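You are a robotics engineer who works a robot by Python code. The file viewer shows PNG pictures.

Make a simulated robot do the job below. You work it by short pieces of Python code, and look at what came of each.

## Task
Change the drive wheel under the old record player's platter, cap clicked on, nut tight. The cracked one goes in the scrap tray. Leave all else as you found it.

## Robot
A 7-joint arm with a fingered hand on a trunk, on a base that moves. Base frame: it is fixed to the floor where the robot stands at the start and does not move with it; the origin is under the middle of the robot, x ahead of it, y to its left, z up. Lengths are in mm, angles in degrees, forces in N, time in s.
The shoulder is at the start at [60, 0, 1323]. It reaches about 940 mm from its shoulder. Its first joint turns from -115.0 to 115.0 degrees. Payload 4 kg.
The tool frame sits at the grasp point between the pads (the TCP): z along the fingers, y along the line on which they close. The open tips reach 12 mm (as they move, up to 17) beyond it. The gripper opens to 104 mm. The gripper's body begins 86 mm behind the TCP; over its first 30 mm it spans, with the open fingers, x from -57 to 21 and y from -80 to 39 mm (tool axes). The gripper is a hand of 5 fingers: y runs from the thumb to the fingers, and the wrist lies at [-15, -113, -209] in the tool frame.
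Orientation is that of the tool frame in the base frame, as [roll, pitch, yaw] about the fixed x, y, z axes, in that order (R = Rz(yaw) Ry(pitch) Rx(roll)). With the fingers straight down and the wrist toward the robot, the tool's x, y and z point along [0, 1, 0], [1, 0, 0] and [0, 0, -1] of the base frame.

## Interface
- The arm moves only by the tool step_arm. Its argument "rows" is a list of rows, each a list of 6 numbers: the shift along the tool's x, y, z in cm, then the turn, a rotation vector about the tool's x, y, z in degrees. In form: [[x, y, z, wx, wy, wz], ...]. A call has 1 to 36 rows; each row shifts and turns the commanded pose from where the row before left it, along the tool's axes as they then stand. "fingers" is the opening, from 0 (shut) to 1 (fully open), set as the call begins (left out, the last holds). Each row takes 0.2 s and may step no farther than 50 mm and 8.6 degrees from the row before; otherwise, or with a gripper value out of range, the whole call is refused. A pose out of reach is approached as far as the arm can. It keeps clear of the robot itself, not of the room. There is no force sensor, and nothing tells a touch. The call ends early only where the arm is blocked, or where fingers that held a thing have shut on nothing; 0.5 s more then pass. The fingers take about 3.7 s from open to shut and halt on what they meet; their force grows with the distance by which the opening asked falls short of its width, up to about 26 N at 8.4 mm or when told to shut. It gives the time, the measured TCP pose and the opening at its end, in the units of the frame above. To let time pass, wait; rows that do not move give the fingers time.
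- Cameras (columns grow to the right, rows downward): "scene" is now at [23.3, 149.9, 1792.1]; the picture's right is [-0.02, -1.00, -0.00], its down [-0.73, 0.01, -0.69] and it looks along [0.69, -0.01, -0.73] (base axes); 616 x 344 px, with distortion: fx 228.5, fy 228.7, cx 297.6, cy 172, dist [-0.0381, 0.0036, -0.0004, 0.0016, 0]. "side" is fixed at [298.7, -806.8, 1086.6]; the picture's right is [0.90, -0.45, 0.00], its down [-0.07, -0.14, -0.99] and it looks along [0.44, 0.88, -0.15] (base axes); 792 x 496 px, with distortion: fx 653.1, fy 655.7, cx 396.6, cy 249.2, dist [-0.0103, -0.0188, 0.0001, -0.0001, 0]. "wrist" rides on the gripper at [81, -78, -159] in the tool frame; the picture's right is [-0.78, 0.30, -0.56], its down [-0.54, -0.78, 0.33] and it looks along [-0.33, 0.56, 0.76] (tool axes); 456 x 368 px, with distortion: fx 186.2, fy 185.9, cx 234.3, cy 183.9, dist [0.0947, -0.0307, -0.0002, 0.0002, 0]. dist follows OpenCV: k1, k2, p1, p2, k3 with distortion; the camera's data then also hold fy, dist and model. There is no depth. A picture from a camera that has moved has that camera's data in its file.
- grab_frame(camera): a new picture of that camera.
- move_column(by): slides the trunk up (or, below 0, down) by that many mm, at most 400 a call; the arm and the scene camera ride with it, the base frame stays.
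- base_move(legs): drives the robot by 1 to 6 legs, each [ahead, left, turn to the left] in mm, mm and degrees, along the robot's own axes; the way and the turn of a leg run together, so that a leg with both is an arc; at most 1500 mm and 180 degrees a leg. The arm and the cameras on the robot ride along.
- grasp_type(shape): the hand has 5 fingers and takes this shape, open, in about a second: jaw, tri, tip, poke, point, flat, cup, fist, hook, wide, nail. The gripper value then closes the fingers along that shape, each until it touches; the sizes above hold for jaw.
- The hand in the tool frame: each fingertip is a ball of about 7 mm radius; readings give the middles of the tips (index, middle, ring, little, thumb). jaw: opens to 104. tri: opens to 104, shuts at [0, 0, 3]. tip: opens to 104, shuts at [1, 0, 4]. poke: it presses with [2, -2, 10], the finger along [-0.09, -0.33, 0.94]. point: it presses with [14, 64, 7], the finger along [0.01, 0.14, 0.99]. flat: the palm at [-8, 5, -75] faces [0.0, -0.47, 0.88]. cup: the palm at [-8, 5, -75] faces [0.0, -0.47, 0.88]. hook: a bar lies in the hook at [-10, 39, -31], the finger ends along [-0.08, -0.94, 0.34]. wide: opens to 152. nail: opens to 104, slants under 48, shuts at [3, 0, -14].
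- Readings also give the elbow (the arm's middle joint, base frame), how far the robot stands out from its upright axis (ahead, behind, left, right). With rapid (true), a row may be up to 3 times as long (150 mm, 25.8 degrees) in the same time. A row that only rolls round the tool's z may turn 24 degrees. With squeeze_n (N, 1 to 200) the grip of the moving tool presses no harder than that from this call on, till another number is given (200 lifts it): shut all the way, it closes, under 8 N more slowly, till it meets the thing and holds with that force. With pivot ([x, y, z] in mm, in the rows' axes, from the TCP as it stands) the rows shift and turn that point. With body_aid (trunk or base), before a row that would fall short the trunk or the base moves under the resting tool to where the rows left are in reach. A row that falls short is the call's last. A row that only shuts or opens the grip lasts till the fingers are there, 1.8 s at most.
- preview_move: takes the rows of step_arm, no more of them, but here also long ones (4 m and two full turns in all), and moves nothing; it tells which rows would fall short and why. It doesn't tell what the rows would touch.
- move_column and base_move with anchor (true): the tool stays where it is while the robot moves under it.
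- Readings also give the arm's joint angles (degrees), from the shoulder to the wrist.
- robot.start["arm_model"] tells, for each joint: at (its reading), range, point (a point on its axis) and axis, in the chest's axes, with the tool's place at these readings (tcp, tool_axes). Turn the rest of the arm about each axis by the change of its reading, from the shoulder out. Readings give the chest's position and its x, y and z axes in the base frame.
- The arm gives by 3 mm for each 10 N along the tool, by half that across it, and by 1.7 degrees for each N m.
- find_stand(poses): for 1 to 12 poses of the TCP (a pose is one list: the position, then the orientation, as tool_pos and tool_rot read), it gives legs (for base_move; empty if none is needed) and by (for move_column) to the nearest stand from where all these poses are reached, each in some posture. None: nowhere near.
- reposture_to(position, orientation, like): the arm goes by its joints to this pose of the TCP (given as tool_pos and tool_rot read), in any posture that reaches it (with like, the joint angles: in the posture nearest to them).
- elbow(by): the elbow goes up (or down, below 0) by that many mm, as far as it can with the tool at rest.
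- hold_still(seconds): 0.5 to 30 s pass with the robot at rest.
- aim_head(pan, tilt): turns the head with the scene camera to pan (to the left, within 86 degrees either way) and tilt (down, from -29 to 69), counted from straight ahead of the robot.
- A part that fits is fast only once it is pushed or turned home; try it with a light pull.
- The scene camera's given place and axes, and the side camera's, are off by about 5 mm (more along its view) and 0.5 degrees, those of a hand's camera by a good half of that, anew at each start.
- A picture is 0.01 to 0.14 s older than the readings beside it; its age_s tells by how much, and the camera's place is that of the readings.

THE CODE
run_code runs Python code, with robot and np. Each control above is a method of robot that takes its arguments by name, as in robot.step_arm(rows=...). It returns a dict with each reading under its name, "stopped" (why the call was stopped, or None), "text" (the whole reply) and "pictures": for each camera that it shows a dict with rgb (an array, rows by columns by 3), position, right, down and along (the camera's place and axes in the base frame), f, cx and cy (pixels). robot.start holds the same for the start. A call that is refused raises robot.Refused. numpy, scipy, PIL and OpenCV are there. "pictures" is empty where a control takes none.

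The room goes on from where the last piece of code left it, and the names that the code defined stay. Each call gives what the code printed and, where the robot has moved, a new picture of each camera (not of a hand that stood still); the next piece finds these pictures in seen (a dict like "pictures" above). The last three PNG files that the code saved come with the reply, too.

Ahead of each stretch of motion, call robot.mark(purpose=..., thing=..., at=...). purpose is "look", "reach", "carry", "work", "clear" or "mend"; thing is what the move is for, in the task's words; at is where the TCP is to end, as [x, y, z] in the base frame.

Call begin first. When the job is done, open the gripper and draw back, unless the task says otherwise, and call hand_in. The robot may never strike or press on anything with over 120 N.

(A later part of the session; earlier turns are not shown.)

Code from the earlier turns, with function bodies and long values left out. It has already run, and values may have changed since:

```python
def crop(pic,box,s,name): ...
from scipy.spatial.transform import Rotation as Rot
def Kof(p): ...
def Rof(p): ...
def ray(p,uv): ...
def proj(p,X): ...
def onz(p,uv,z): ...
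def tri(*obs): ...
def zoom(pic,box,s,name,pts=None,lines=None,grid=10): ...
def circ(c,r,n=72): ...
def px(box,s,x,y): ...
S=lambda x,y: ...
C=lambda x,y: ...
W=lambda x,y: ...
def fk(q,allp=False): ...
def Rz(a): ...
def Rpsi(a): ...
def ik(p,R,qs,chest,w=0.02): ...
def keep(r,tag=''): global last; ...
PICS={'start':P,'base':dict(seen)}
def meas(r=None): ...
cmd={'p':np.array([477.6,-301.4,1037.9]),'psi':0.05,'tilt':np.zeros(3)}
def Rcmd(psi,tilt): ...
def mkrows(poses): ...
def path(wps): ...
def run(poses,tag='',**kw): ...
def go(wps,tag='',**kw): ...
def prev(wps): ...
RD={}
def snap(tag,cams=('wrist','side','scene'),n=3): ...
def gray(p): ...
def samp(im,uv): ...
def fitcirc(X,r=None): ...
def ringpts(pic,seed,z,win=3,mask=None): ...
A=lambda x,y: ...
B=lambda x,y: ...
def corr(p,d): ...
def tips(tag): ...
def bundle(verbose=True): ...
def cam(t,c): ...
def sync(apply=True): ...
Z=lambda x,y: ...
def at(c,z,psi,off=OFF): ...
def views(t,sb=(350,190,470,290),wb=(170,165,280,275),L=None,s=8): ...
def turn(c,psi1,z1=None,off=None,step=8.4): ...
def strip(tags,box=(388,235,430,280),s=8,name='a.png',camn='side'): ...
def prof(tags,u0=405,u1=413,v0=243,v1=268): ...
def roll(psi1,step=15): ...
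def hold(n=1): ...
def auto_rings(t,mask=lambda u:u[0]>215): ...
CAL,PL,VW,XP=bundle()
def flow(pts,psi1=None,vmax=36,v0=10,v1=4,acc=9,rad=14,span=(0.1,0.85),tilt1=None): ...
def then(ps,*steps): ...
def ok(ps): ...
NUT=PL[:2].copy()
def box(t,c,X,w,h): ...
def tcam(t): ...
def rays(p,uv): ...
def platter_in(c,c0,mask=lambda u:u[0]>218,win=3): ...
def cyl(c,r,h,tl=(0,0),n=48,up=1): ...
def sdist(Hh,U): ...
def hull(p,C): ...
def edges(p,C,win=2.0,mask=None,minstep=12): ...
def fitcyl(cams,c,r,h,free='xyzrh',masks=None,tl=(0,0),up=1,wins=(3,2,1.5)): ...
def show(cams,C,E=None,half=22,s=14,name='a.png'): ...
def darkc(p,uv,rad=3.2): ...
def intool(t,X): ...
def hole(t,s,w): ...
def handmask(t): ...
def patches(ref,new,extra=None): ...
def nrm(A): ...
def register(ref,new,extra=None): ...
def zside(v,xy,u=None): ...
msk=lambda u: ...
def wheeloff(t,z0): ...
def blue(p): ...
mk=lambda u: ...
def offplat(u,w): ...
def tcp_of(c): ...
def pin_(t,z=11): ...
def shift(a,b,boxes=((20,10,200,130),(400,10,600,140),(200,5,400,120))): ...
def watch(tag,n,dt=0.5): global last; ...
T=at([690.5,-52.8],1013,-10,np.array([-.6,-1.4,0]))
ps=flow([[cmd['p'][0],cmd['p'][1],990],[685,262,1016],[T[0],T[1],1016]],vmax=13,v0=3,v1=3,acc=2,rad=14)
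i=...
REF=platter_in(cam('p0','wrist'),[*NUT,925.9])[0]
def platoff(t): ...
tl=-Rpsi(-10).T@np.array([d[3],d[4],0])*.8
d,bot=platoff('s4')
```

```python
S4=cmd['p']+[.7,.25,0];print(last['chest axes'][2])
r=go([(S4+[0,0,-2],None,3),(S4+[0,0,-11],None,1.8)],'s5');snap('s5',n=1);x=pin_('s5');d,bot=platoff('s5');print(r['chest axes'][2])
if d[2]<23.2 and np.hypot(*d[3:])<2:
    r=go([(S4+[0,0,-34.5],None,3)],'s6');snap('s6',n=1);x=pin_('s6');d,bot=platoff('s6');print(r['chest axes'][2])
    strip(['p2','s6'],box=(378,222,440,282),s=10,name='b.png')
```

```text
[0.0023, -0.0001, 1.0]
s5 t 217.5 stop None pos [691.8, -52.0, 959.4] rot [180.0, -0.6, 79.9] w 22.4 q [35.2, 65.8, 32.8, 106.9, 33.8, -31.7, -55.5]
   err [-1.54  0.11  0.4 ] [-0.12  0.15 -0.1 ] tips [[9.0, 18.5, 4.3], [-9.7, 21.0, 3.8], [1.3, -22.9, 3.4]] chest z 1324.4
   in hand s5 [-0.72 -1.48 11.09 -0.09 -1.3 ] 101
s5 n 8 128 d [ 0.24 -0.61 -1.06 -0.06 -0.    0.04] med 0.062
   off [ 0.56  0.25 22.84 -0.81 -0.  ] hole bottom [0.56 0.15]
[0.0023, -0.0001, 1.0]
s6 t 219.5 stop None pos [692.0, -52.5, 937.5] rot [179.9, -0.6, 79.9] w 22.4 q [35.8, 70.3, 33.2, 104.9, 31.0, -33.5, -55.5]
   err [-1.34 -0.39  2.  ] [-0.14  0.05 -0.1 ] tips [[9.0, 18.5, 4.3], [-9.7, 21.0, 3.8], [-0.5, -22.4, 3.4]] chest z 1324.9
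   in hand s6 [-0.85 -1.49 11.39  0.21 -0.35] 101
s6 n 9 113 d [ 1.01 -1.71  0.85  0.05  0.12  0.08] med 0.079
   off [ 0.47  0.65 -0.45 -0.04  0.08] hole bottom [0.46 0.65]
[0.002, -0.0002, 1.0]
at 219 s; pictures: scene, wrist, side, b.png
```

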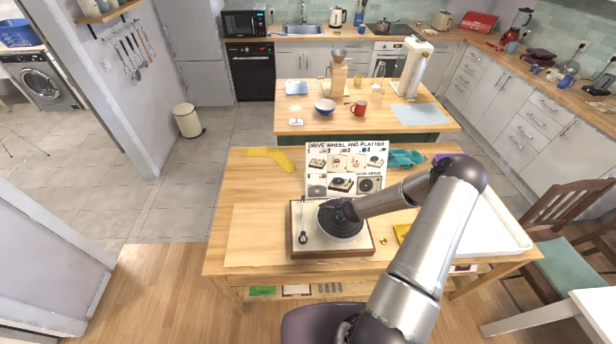

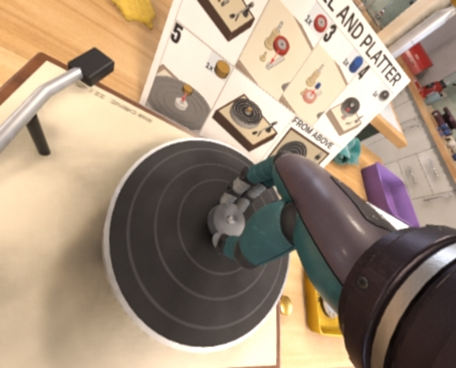

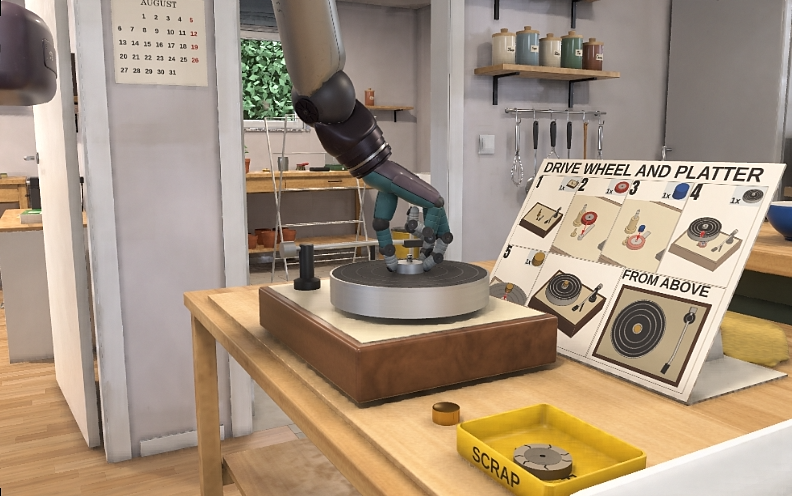

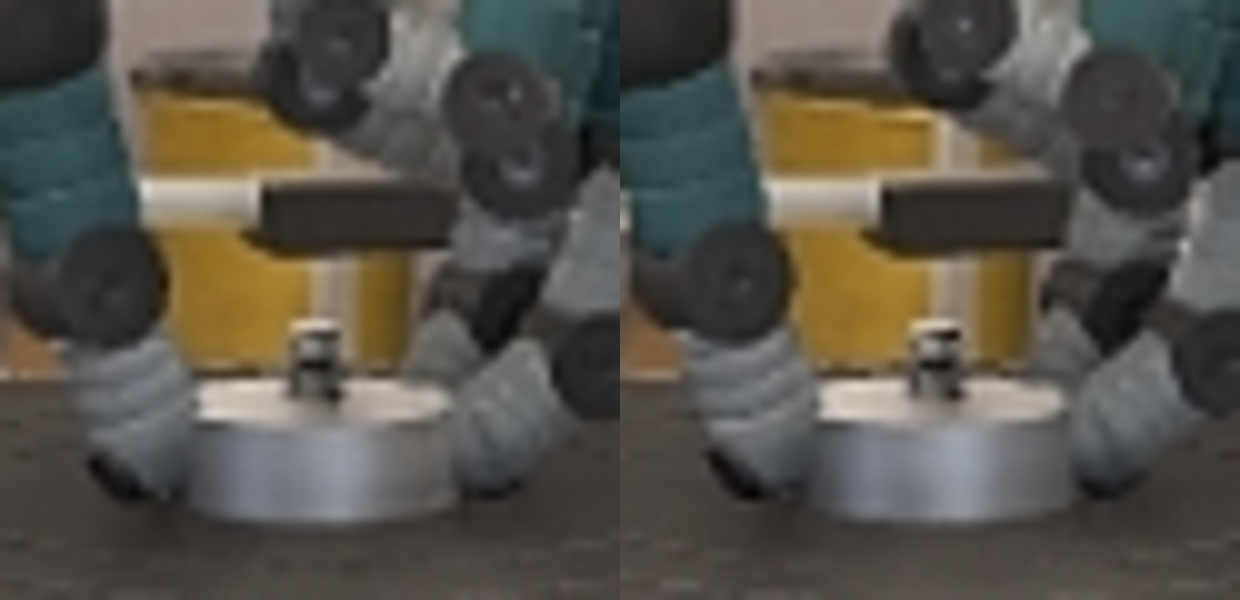

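```python
cs=[cam('s6','side'),cam('n12','wrist')]
x,C1,E=fitcyl(cs,[626,-257,824.5],14.2,15.5,free='xyzrh',masks=[lambda u:u[0]>455 and u[1]>419,lambda u:u[1]>222 or u[1]<207],wins=(4,3,2,1.5))
NP=np.array([x['x'],x['y']]);NX=x
robot.mark(purpose='clear',thing='platter',at=[*NUT,975])
r=run(hold(),'s7',fingers=0.5);snap('s7',n=1);sync()
robot.mark(purpose='reach',thing='nut',at=[*NP,822])
ps=flow([[cmd['p'][0],cmd['p'][1],978],[648,-200,978],[NP[0],NP[1],925],[NP[0]-.5,NP[1],842]],v0=7,v1=5,rad=10,tilt1=[0,0,0])
r=run(ok(ps),'m0');snap('m0',n=1);sync(False)
cs=[cam('m0','side'),cam('m0','wrist')]
x,C1,E=fitcyl(cs,[*NP,NX['z']],NX['r'],NX['h'],free='xyzrh',masks=[lambda u:u[0]>455 and u[1]>419,None]);show(cs,C1,E);NT=intool('m0',[x['x'],x['y'],x['z']]);print(NT)
strip(['p0','m0'],box=(320,240,500,330),s=4,name='b.png')
```

```text
{'x': 626.1, 'y': -257.47, 'z': 823.65, 'r': 14.12, 'h': 14.01, 'a': 0.0, 'b': 0.0} mad 0.09 [83, 28]
s7 t 221.2 stop None pos [693.7, -52.2, 936.5] rot [179.9, -0.6, 79.9] w 52.0 q [35.7, 70.4, 33.2, 104.8, 31.0, -33.5, -55.5]
   err [ 0.36 -0.09  1.  ] [-0.14  0.05 -0.1 ] tips [[9.0, 33.5, 4.0], [-9.4, 33.0, 4.6], [0.0, -34.2, 3.5]] chest z 1325.8
sync [-0.87  0.84  0.64] [0.42 0.26 0.38]
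m0 t 225.2 stop None pos [626.1, -259.1, 841.9] rot [-179.7, -0.1, 79.9] w 52.2 q [65.6, 86.1, 32.4, 91.2, 4.6, -17.7, -63.8]
   err [ 0.5  -1.63 -0.1 ] [ 0.15  0.28 -0.1 ] tips [[9.0, 33.5, 4.0], [-9.4, 33.0, 4.6], [0.0, -34.2, 3.5]] chest z 1324.3
sync [-0.73  0.1  -0.04] [0.31 0.23 0.33]
{'x': 626.88, 'y': -256.27, 'z': 823.19, 'r': 13.85, 'h': 14.33, 'a': 0.0, 'b': 0.0} mad 0.13 [81, 85]
[ 0.97  0.98 18.31]
at 225 s; pictures: scene, wrist, side, a.png, b.png
```

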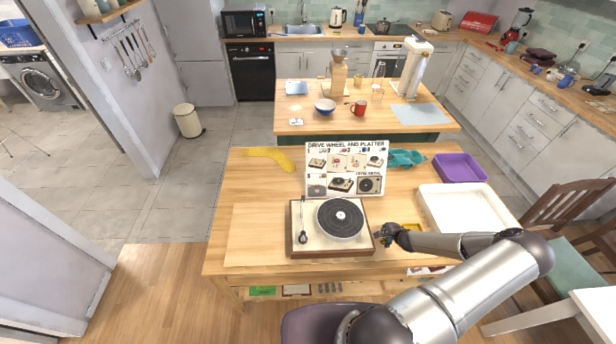

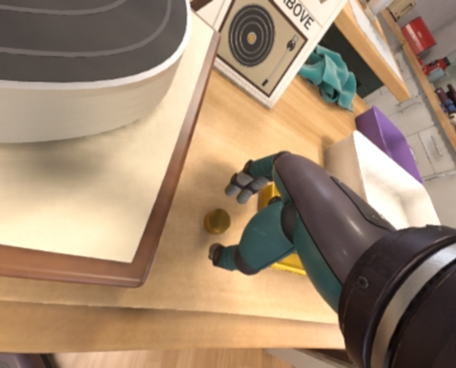

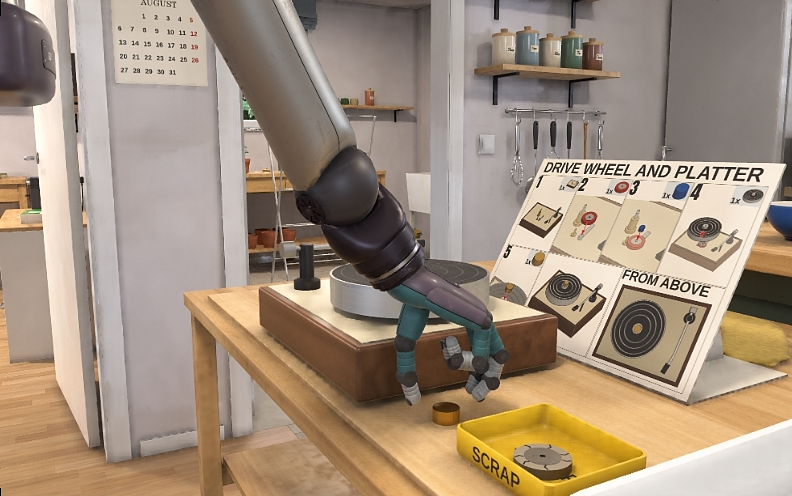

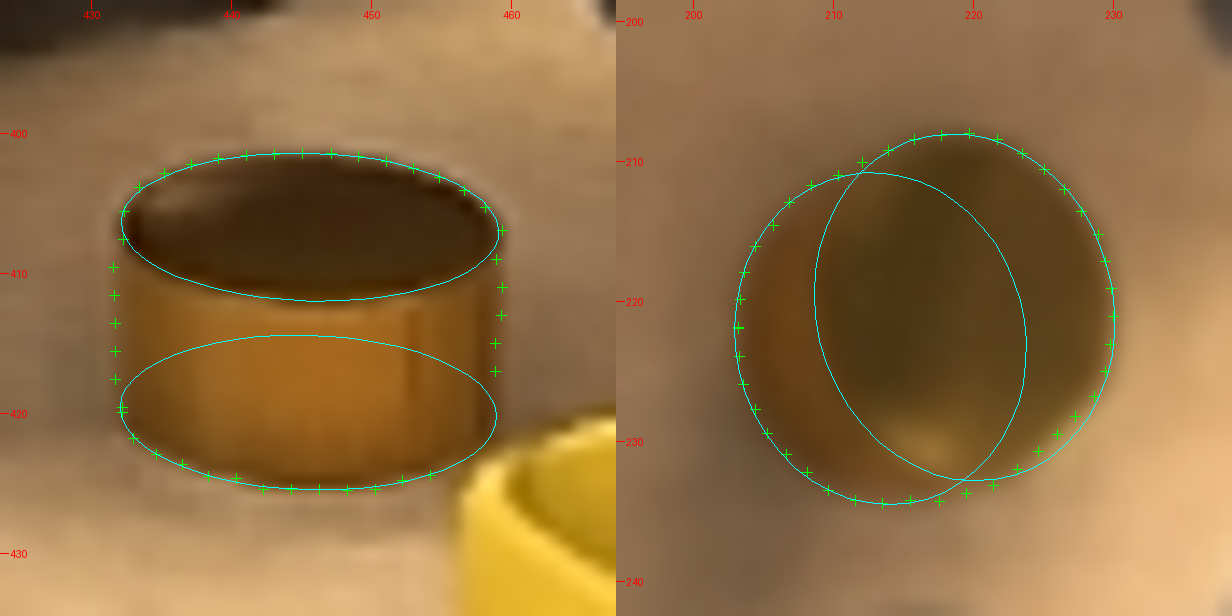

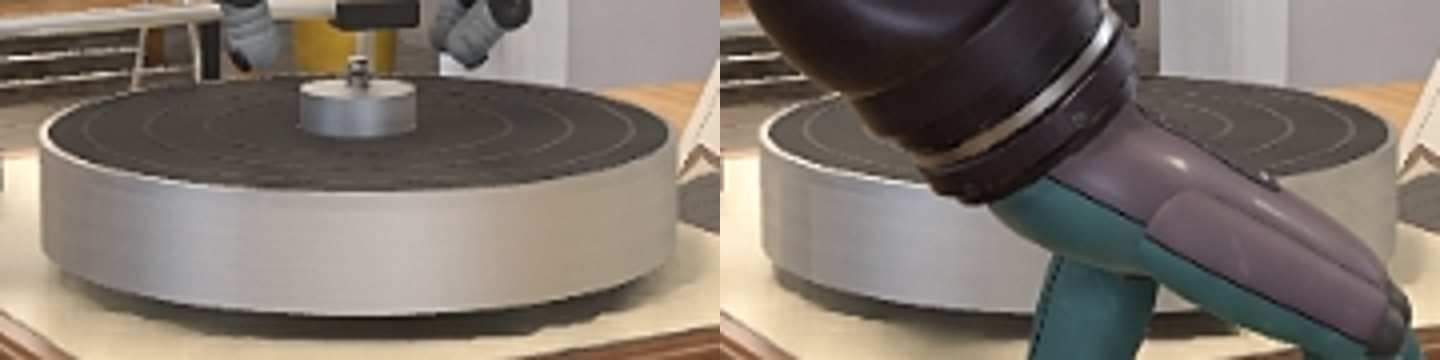

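```python
r=run(flow([cmd['p']+Rpsi(-10)@[1.0,.5,20.3]],rad=0,v0=6,v1=2,acc=3),'m1');snap('m1',n=1)
r=run(hold(2),'m2',fingers=0.0,squeeze_n=16);snap('m2',n=1)
robot.mark(purpose='carry',thing='nut',at=[*NUT,953])
ps=flow([[cmd['p'][0],cmd['p'][1],925],[650,-200,980],[690.6,-52.8,980],[690.6,-52.8,962]],vmax=26,v0=5,v1=2,acc=5,rad=9)
r=run(ok(ps[:2]),'m3');snap('m3',n=1)
assert r['width']>16 and r['stopped'] is None
r=run(ok(ps[2:]),'m4');snap('m4',n=1)
strip(['n9','n10','m4'],box=(388,225,430,280),s=10,name='b.png');strip(['m1','m2','m3','m4'],box=(200,190,255,250),s=6,name='c.png',camn='wrist')
```

```text
m1 t 226.5 stop None pos [625.6, -257.4, 822.7] rot [-179.7, -0.1, 79.9] w 52.2 q [65.5, 89.4, 32.4, 88.6, 2.9, -17.9, -63.7]
   err [-0.67 -0.83  1.  ] [ 0.15  0.28 -0.1 ] tips [[9.0, 33.5, 4.0], [-9.4, 33.0, 4.6], [0.0, -34.2, 3.5]] chest z 1324.3
m2 t 228.9 stop None pos [625.4, -257.4, 822.6] rot [-179.7, -0.1, 79.9] w 16.1 q [65.5, 89.4, 32.5, 88.5, 2.9, -17.9, -63.7]
   err [-0.87 -0.83  0.9 ] [ 0.15  0.28 -0.1 ] tips [[9.4, 13.7, 4.6], [-7.3, 14.4, 3.6], [-0.7, -20.7, 3.5]] chest z 1324.3
m3 t 230.0 stop None pos [624.9, -257.2, 839.4] rot [-179.7, -0.1, 79.9] w 16.3 q [65.4, 86.4, 32.2, 90.9, 4.0, -17.8, -63.1]
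   err [-1.37 -0.63 -0.69] [ 0.15  0.28 -0.1 ] tips [[9.9, 13.0, 4.9], [-8.7, 15.1, 3.8], [-0.6, -19.7, 3.4]] chest z 1324.3
m4 t 233.8 stop None pos [690.8, -52.9, 961.6] rot [-179.7, -0.1, 79.9] w 16.7 q [34.6, 65.1, 32.3, 107.0, 35.2, -31.3, -56.2]
   err [ 0.2 -0.1 -0.4] [ 0.15  0.28 -0.1 ] tips [[9.2, 13.3, 3.7], [-8.7, 15.1, 3.8], [-0.6, -19.7, 3.4]] chest z 1325.1
at 234 s; pictures: scene, wrist, side, b.png, c.png
```

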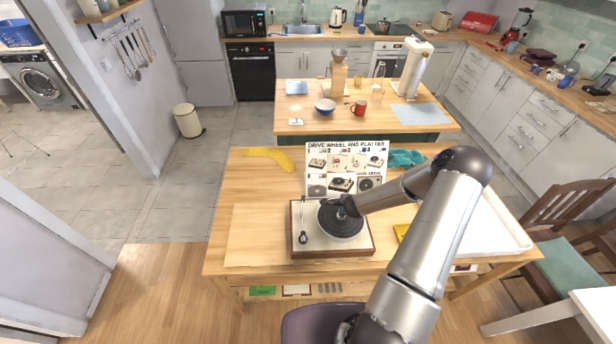

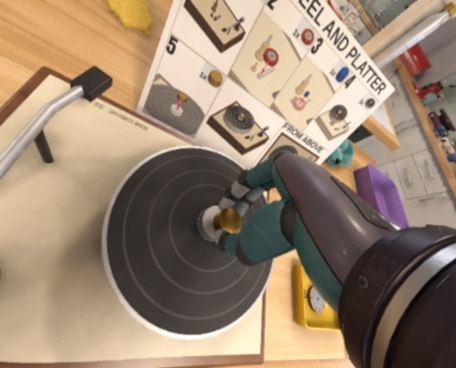

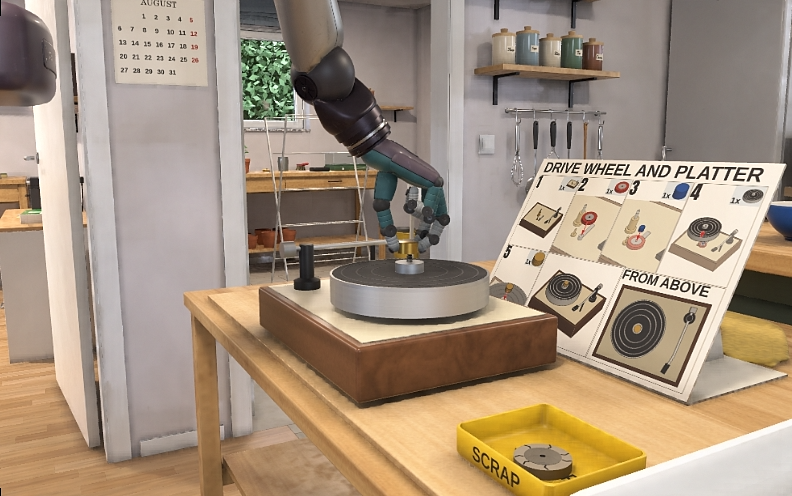

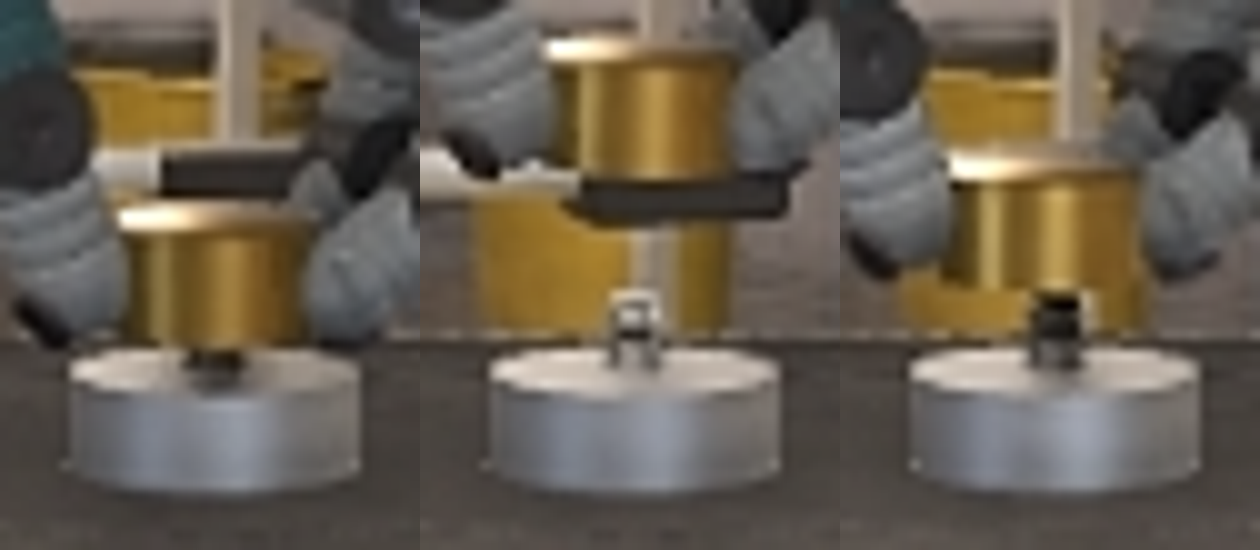

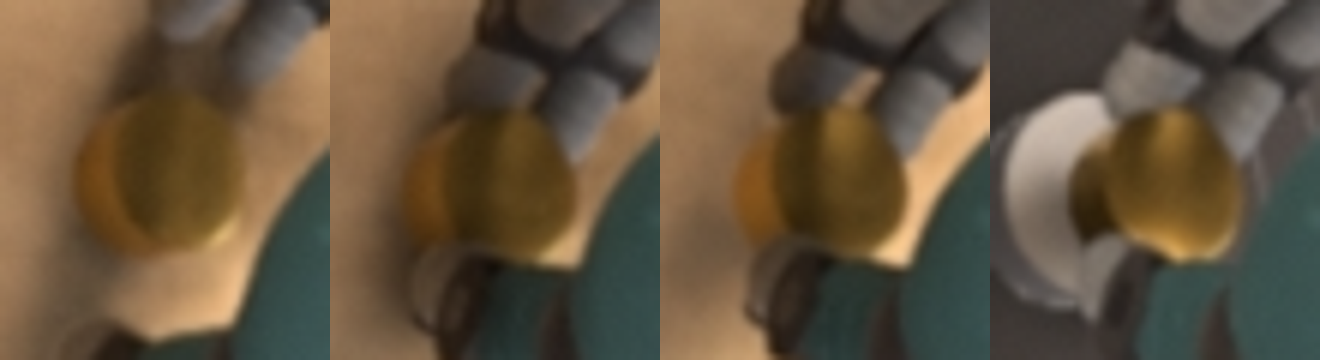

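```python
def platcam(t):
    c=cam(t,'wrist');x=platter_in(c,PL[:3])[0];q=dict(c);Rm=Rot.from_rotvec([x[3],x[4],0],degrees=True).as_matrix().T
    q['position']=PL[:3]+Rm@(c['position']-x[:3]);q['right'],q['down'],q['along']=(Rm@Rof(c)).T;return q
def rimline(t,v0,v1):
    a=PICS[t]['side']['rgb'][...,2].astype(float);out=[]
    for u in range(399,418):
        v=np.linspace(v0,v1,81);g=np.gradient(samp(a,np.c_[v*0+u,v]));out.append(v[g.argmin()])
    return np.array(out)
for t,v in (('a2',251.5),('n8',249),('m4',241.8)):
    l=rimline(t,v-2.5,v+2);print(t,l,np.polyfit(np.arange(399,418)[1:-1]-(408.7 if t!='m4' else 407.3),l[1:-1],2).round(4).tolist())
c8=platcam('n8');x8,C8,E8=fitcyl([c8],[*NUT,954.7],13.9,14.3,free='xy')
c4=platcam('m4');zt=954.7+(249.05-241.8)*1.325
mk=lambda u:(u[1]>227 and u[0]<226) or u[1]>231.5
x4,C4,E4=fitcyl([c4],[NUT[0]-2,NUT[1],zt],13.9,14.3,free='xy',masks=[mk])
x5,C5,E5=fitcyl([c4],[x4['x'],x4['y'],zt],13.9,14.3,free='xyab',masks=[mk],wins=(1.5,1.2))
show([cam('m4','side'),c4],C4,[np.zeros((0,2)),E4[0]],half=20,s=16);show([cam('n8','side'),c8],C8,[np.zeros((0,2)),E8[0]],half=20,s=16,name='b.png')
cs=[cam('m3','side'),cam('m3','wrist')];x3,C3,E3=fitcyl(cs,[624,-257,841.5],13.9,14.3,free='xyzab',masks=[lambda u:u[0]<434 or u[0]>452,mk],wins=(2,1.5,1.2));show(cs,C3,E3,half=20,s=16,name='c.png')
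```

```text
a2 [251.59 251.59 251.59 251.7  251.64 251.53 251.59 251.59 251.59 251.53 251.47 251.36 251.25 251.25 251.14 250.86 250.74 250.74 250.69] [-0.0059, -0.0646, 251.4627]
n8 [249.43 249.26 249.37 249.43 249.43 249.37 249.31 249.31 249.31 249.26 249.26 247.85 247.85 247.85 247.79 247.85 248.47 248.47 248.41] [-0.0011, -0.1085, 248.7397]
m4 [242.39 242.45 242.45 242.45 242.39 242.34 242.28 242.17 242.   241.72 241.55 241.49 241.55 241.61 241.49 241.49 241.49 241.38 241.27] [0.0023, -0.0826, 241.9021]
{'x': 690.96, 'y': -52.44, 'z': 954.7, 'r': 13.9, 'h': 14.3, 'a': 0.0, 'b': 0.0} mad 0.16 [92]
{'x': 687.52, 'y': -55.35, 'z': 964.31, 'r': 13.9, 'h': 14.3, 'a': 0.0, 'b': 0.0} mad 0.17 [60]
{'x': 688.16, 'y': -55.01, 'z': 964.31, 'r': 13.9, 'h': 14.3, 'a': -2.15, 'b': 4.05} mad 0.13 [61]
{'x': 624.46, 'y': -257.92, 'z': 841.5, 'r': 13.9, 'h': 14.3, 'a': -2.08, 'b': -4.56} mad 0.15 [35, 57]
at 234 s; pictures: a.png, b.png, c.png
```

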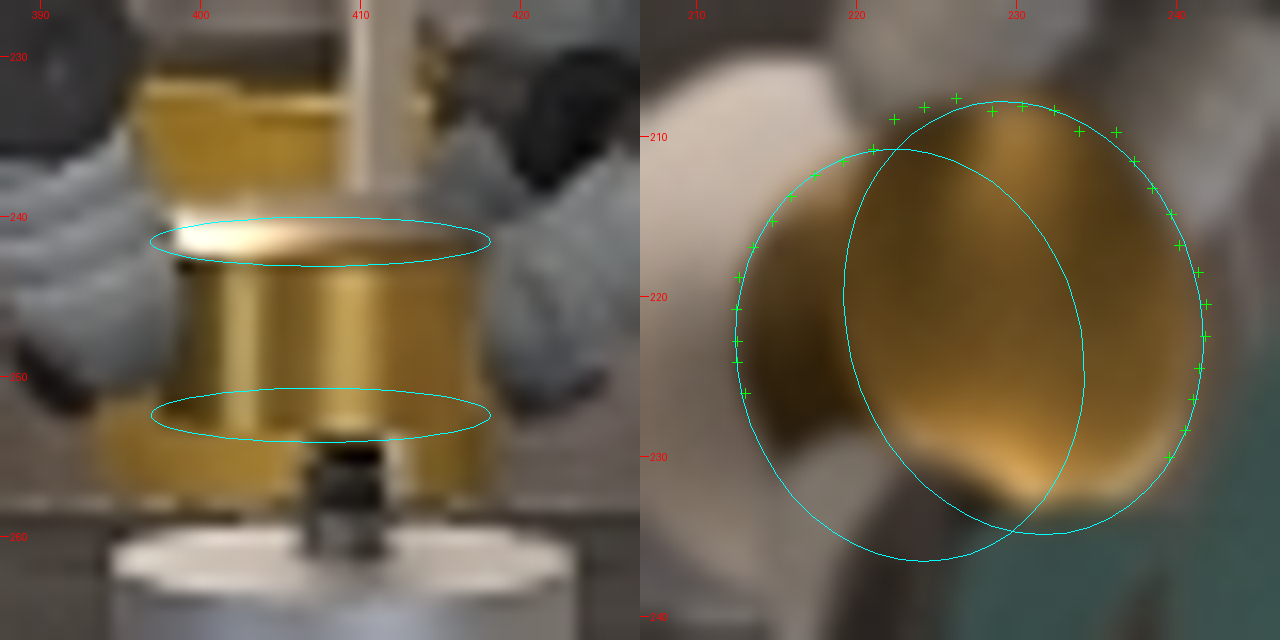

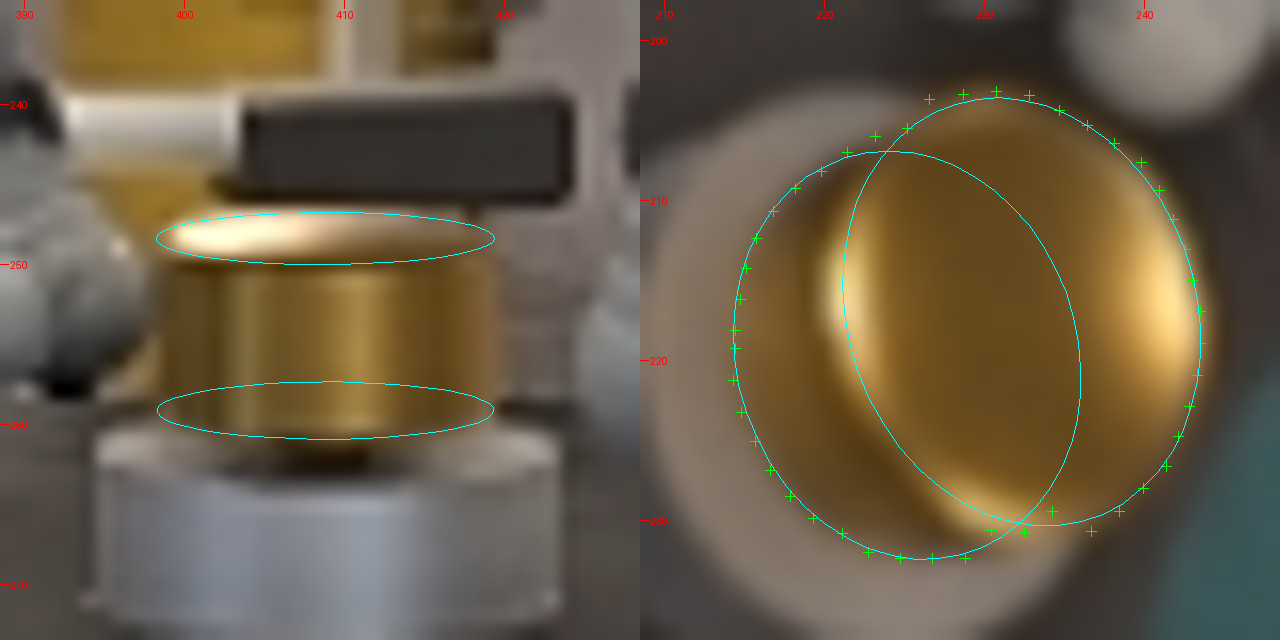

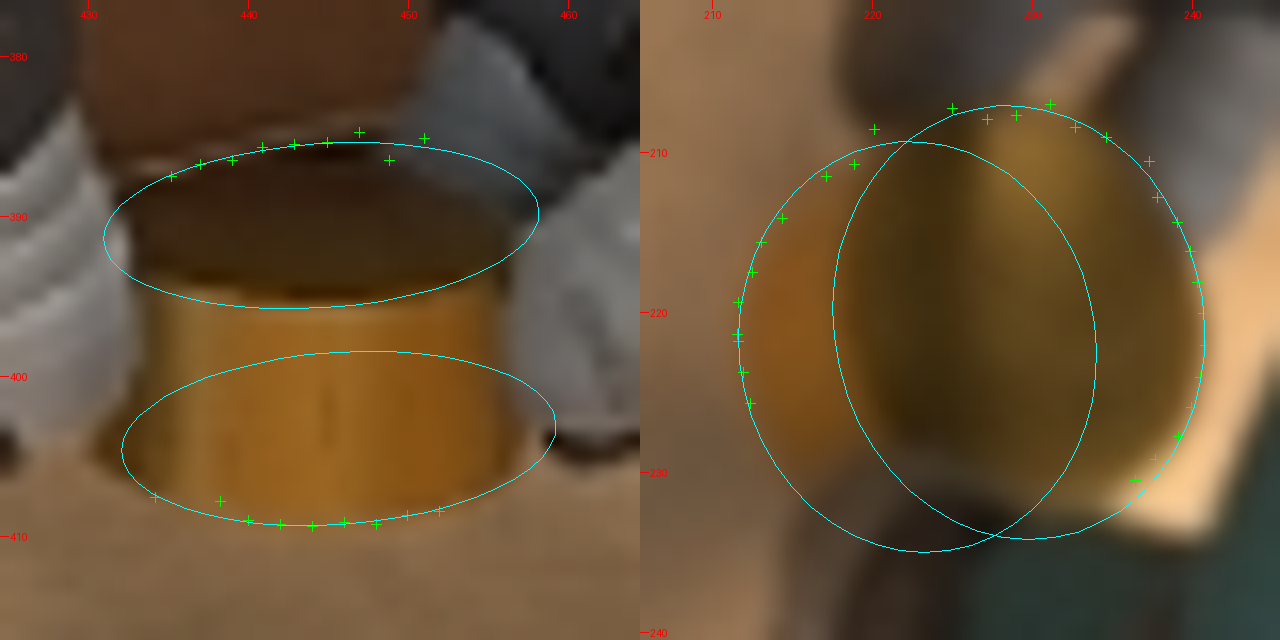

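```python
pin_('m4',36);print(intool('m4',cam('m4','wrist')['position']+Rof(cam('m4','wrist'))@Rof(c4).T@(np.array([687.35,-55.1,964.75])-c4['position'])))
for t,v0 in (('n9',241),('m4',235),('n10',224)):
    print(t,v0);print(PICS[t]['side']['rgb'][v0:v0+22,403:407].mean(1).round().T.astype(int))
strip(['m1','m2','m3'],box=(428,380,462,430),s=13,name='a.png');strip(['n9','n10','m4'],box=(208,200,246,238),s=12,name='b.png',camn='wrist')
```

```text
in hand m4 [ 0.66  0.44 36.28 -0.3   0.11] 117
[-2.02 -2.91 -2.54]
n9 241
[[ 83  76  72  52 198 254 242 126 114 119 118 118 118 118 118 117 116 113 105 163 143 150]
 [ 76  70  64  39 180 246 220 102  90  96  96  96  96  96  97  96  95  93  88 150 132 140]
 [ 68  65  56  22 151 214 181  59  45  50  50  49  50  50  50  50  50  54  60 133 120 131]]
m4 235
[[156 160 154 150 164 188 246 216 120 132 136 136 136 136 135 135 133 134 134 158 158 152]
 [120 122 118 120 139 163 226 187  92 105 108 110 109 110 109 108 107 107 104 126 124 120]
 [ 42  44  44  60  97 128 185 140  41  52  54  54  54  54  54  54  52  52  45  61  58  56]]
n10 224
[[150 151 138 110 154 252 245 139 127 133 134 134 134 134 128 127 126 125 118  69  64  54]
 [136 137 124  95 137 241 223 115 102 108 110 110 110 110 104 104 102 104 104  60  57  46]
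 [128 130 117  84 116 211 184  70  52  57  58  58  58  58  53  54  55  64  77  46  48  34]]
at 234 s; pictures: a.png, b.png
```

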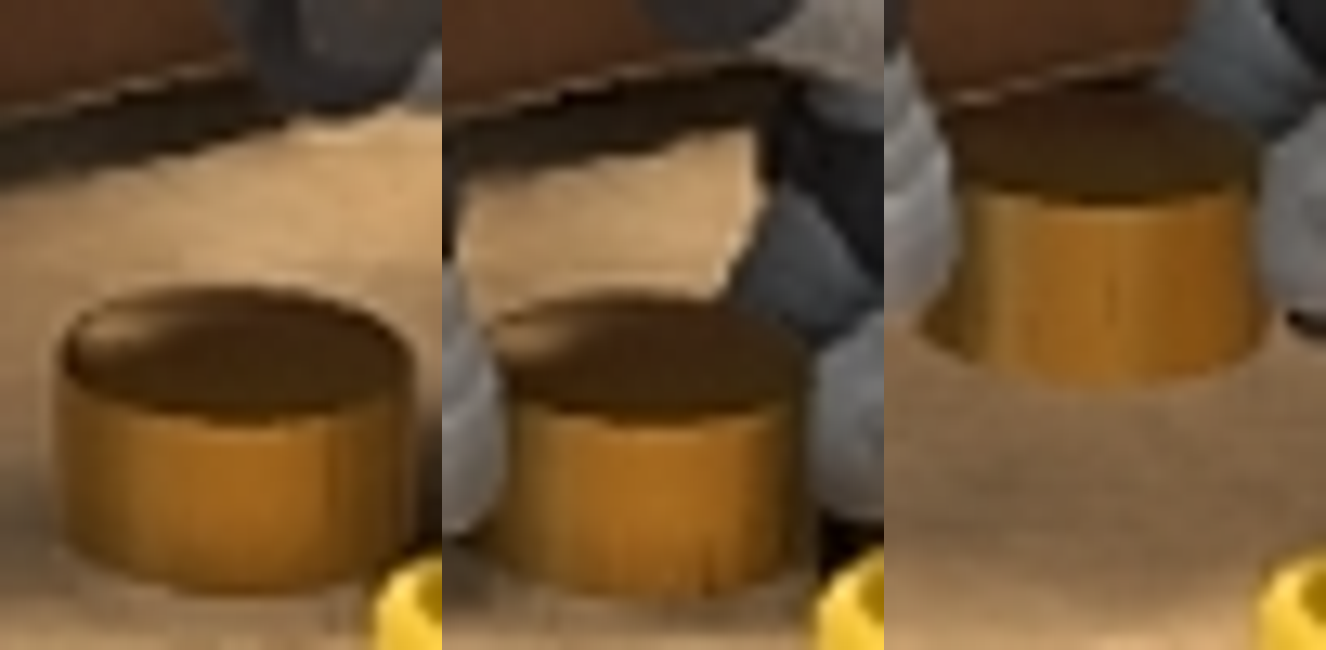

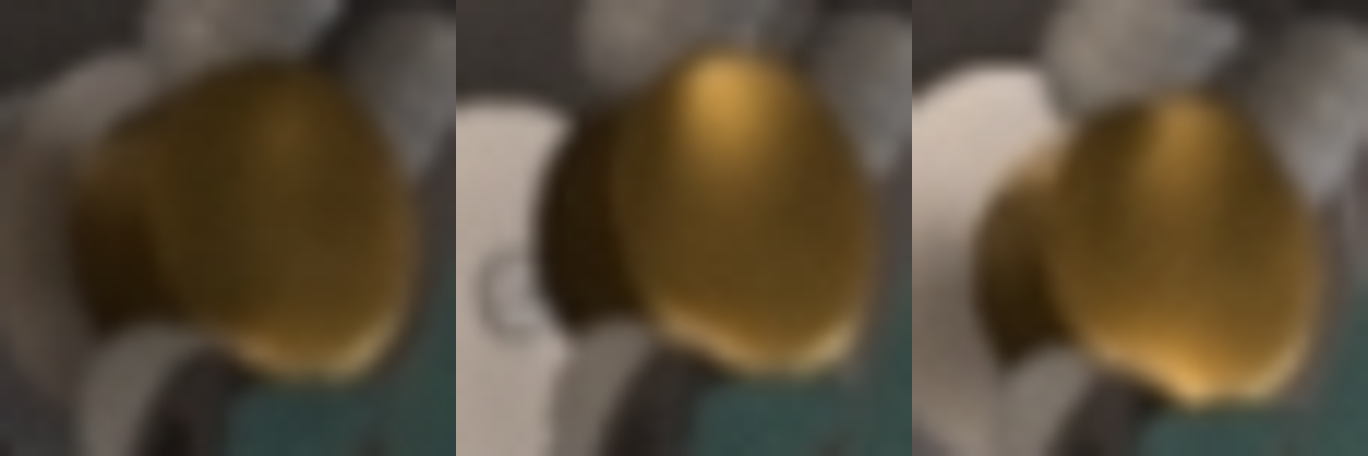

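```python
tl=Rpsi(-10).T@(2.3*np.array([-.89,.45,0]));print(tl)
r=go([(cmd['p']+[3.9,2.45,-1.5],None,2.5,tl)],'m5');snap('m5',n=1)
print(PICS['m5']['side']['rgb'][235:257,404:408].mean(1).round().T.astype(int))
c5=platcam('m5');print(tcp_of(c4)[0],tcp_of(c5)[0]);zt5=965.3+tcp_of(c5)[0][2]-tcp_of(c4)[0][2]
x4,C4,E4=fitcyl([c5],[NUT[0],NUT[1],zt5],13.9,14.3,free='xy',masks=[mk])
show([cam('m5','side'),c5],C4,[np.zeros((0,2)),E4[0]],half=20,s=16)
strip(['n9','m4','m5'],box=(388,225,430,280),s=10,name='b.png')
```

```text
[ 0.66 -2.2   0.  ]
m5 t 234.8 stop None pos [695.1, -50.3, 959.9] rot [-179.1, 2.4, 79.8] w 16.7 q [30.8, 64.4, 30.2, 105.7, 39.5, -31.8, -58.3]
   err [ 0.6   0.05 -0.6 ] [-0.16  0.27 -0.22] tips [[9.2, 13.3, 3.7], [-8.7, 15.1, 3.8], [-0.6, -19.7, 3.4]] chest z 1325.1
[[156 157 152 148 165  95 109 255 203 150 155 160 159 158 156 154 154 155 156 148 146 128]
 [119 121 118 118 144  79  93 249 179 123 128 134 132 131 130 128 128 129 128 119 117 102]
 [ 44  44  45  63 110  58  69 215 129  66  69  74  72  72  70  69  69  69  68  60  60  50]]
[690.55 -53.63 962.18] [695.1  -50.82 960.25]
{'x': 691.38, 'y': -52.22, 'z': 963.36, 'r': 13.9, 'h': 14.3, 'a': 0.0, 'b': 0.0} mad 0.15 [56]
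at 235 s; pictures: scene, wrist, side, a.png, b.png
```

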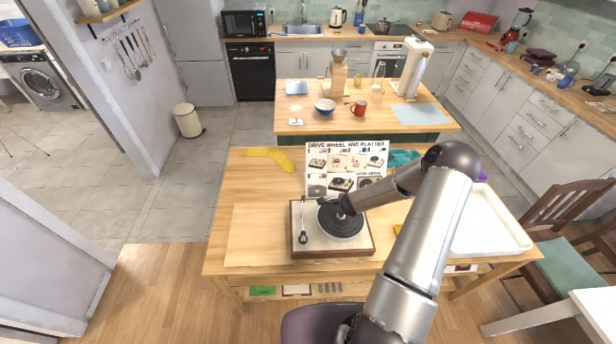

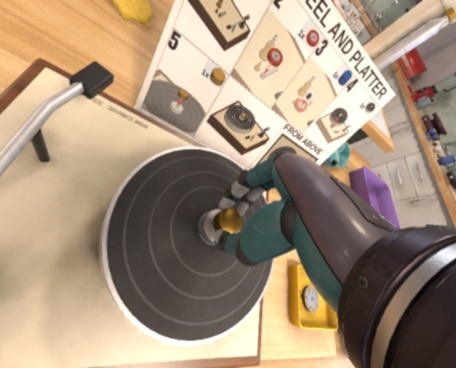

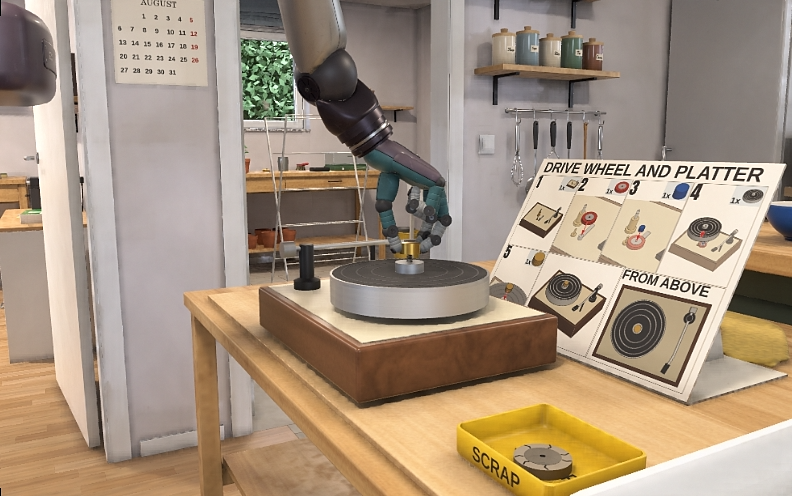

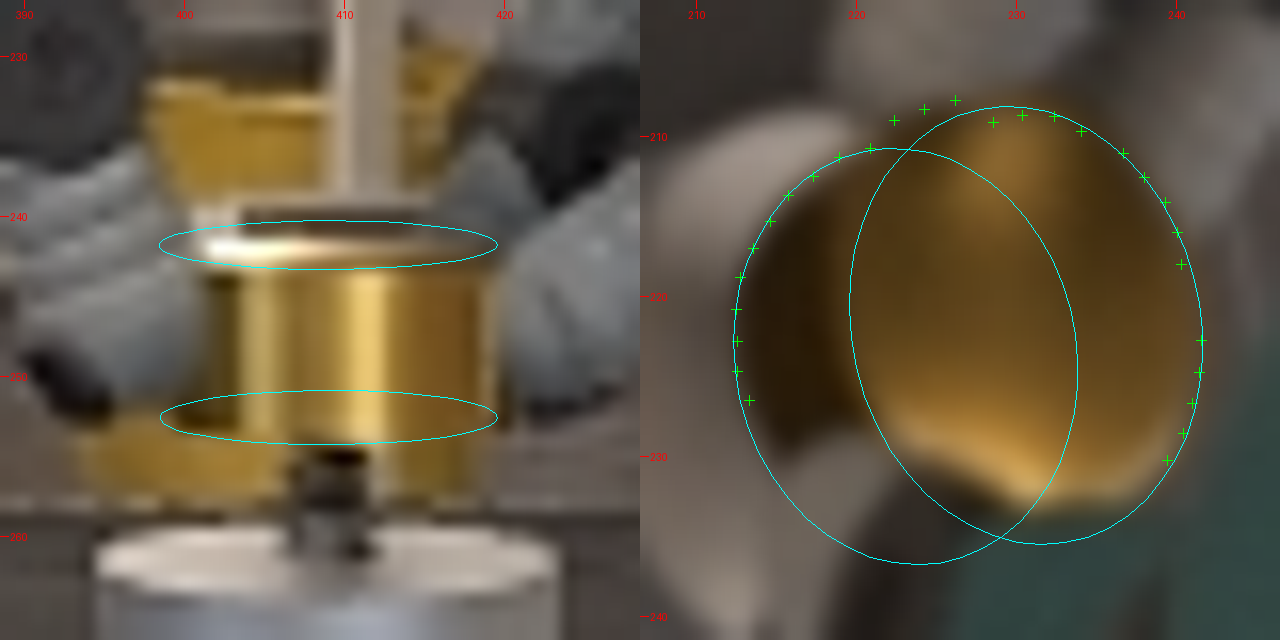

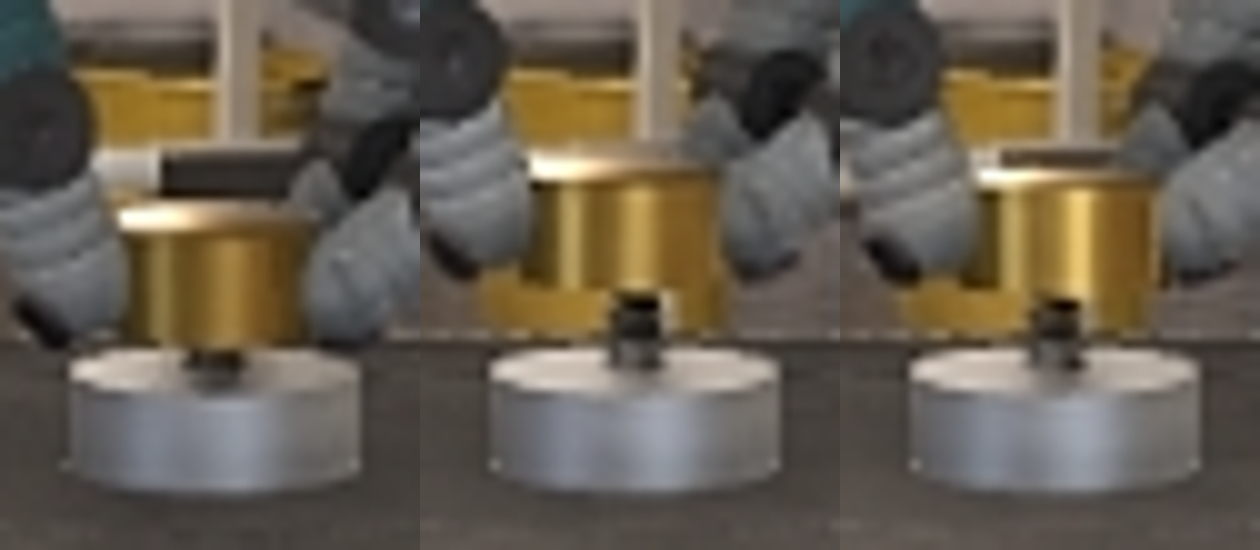

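```python
M5=cmd['p']+[-.85,.25,0]
r=go([(M5+[0,0,-.3],None,3,tl*.4),(M5+[0,0,-8],None,1.3)],'m6');snap('m6',n=1);print(RD['m5']['chest axes'][2],r['chest axes'][2])
prof(['a2','n8','n9','m6']);x=pin_('m6',27)
strip(['n8','n9','m6'],box=(388,225,430,280),s=10,name='b.png');strip(['m5','m6'],box=(200,195,250,245),s=12,name='c.png',camn='wrist')
```

```text
m6 t 236.5 stop None pos [693.3, -51.2, 952.8] rot [-179.6, 0.8, 79.9] w 17.2 q [32.8, 66.3, 31.3, 105.7, 35.7, -32.2, -56.3]
   err [-0.35 -1.1   0.3 ] [ 0.1   0.12 -0.1 ] tips [[9.1, 11.9, 4.1], [-8.2, 14.1, 3.2], [-0.9, -20.0, 3.0]] chest z 1325.0
[0.0018, 0.0, 1.0] [0.0015, -0.0002, 1.0]
a2 [ 47  47  46  34  43 104 122 132 129  48  46  50  48  48  48  46  45  44  42  44  48  89 138 141 142]
n8 [ 45  44  37  20 151 146  88  17  57  50  49  49  49  50  48  48  49  61  32  20  29  91 157 151 150]
n9 [ 40  19 124 134 101  36  46  48  46  46  46  45  45  45  46  53  63  53  52  81  83 111 152 148 149]
m6 [ 42  39  23  82 146 133  50  52  53  49  50  50  50  49  48  48  53  63  36  48  55 111 158 155 157]
   in hand m6 [-1.05 -2.22 27.39 -0.23  1.12] 111
at 236 s; pictures: scene, wrist, side, b.png, c.png
```

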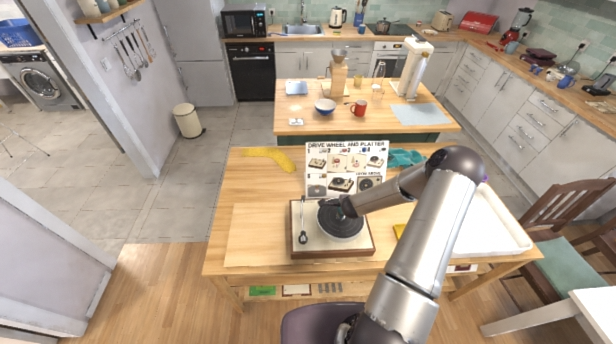

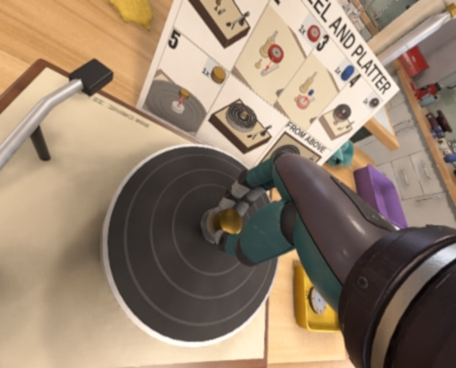

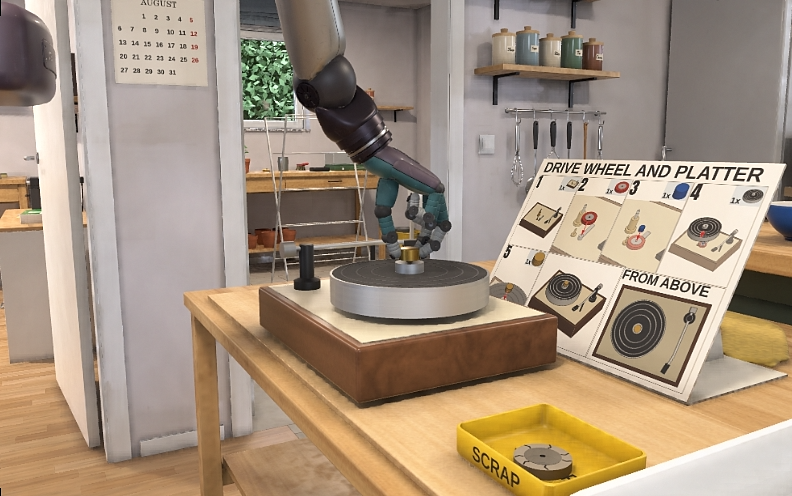

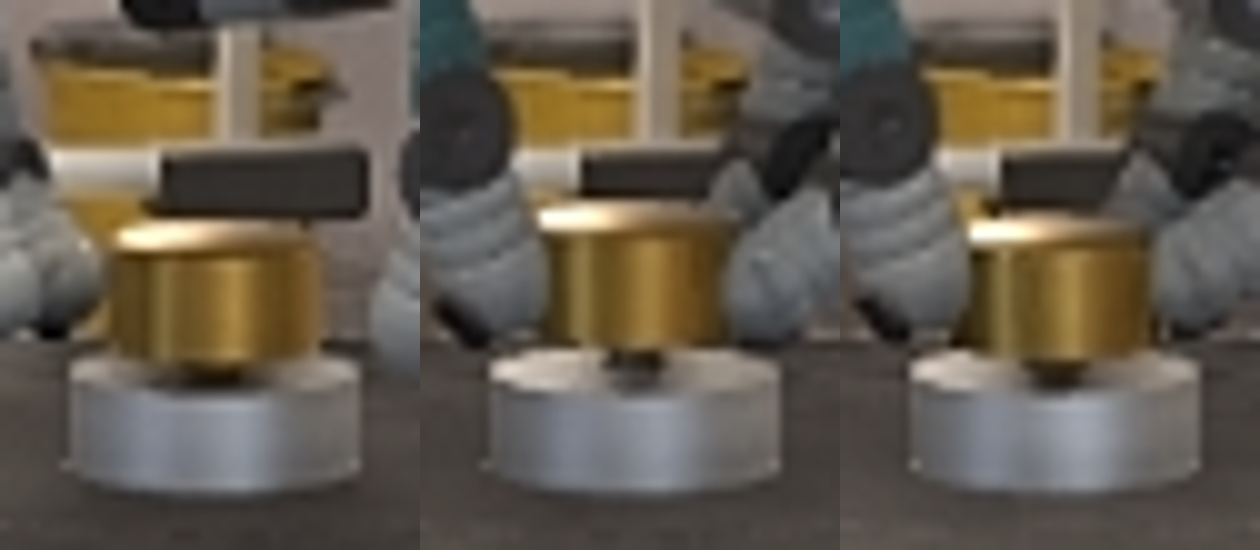

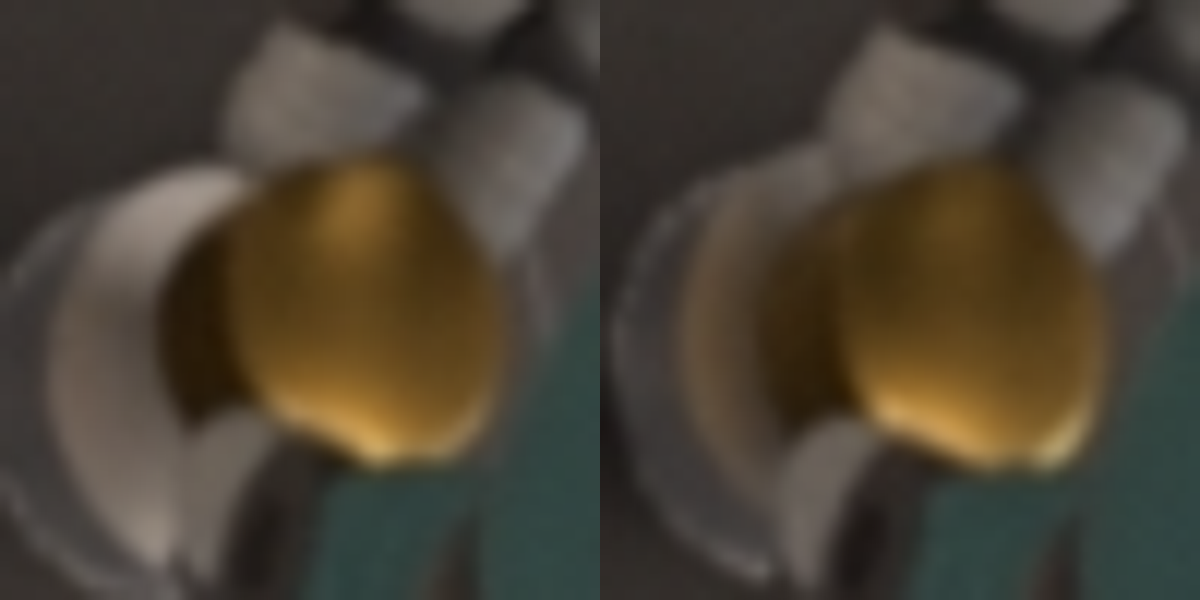

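```python
sync()
robot.mark(purpose='work',thing='nut',at=[*NUT,951])
ON=np.array([-1.55,-2.3,0]);c0=(cmd['p']+Rpsi(cmd['psi'])@ON)[:2];print(c0,NUT)
ps=turn(NUT+[0,.3],-208,cmd['p'][2]-.8,ON)
ps=[(p+np.r_[(c0-NUT-[0,.3])*max(0,1-(i+1)/10),0],a,t) for i,(p,a,t) in enumerate(ps)]
r=run(ok(ps),'m7');snap('m7',n=1);pin_('m7',27);print(r['chest axes'][2],RD['n2']['chest axes'][2])
prof(['a2','n6','n8','m6','m7']);strip(['n8','m6','m7'],box=(388,225,430,280),s=10,name='b.png')
```

```text
sync [ 0.08 -0.5  -0.41] [0.4  0.35 0.35]
[691.19 -51.72] [690.87 -53.12]
m7 t 242.4 stop None pos [689.0, -54.1, 953.5] rot [179.9, 1.0, -118.2] w 15.9 q [29.0, 87.9, 48.7, 51.7, 144.7, -89.1, 34.8]
   err [ 0.89 -1.    2.21] [ 0.28  0.27 -0.2 ] tips [[10.1, 11.9, 4.2], [-8.9, 14.2, 4.0], [1.9, -20.2, 3.1]] chest z 1324.4
   in hand m7 [-1.08 -2.63 26.88  0.21  1.14] 110
[0.0023, 0.0, 1.0] [0.0026, -0.0002, 1.0]
a2 [ 47  47  46  34  43 104 122 132 129  48  46  50  48  48  48  46  45  44  42  44  48  89 138 141 142]
n6 [ 43  43  40  26  83 149 134  36  48  51  50  50  50  50  48  47  47  51  79  56  16  89 158 151 150]
n8 [ 45  44  37  20 151 146  88  17  57  50  49  49  49  50  48  48  49  61  32  20  29  91 157 151 150]
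m6 [ 42  39  23  82 146 133  50  52  53  49  50  50  50  49  48  48  53  63  36  48  55 111 158 155 157]
m7 [ 45  44  39  22 136 139  91  12  53  46  46  46  46  45  45  45  46  57  29  18  28  98 148 144 146]
at 242 s; pictures: scene, wrist, side, b.png
```

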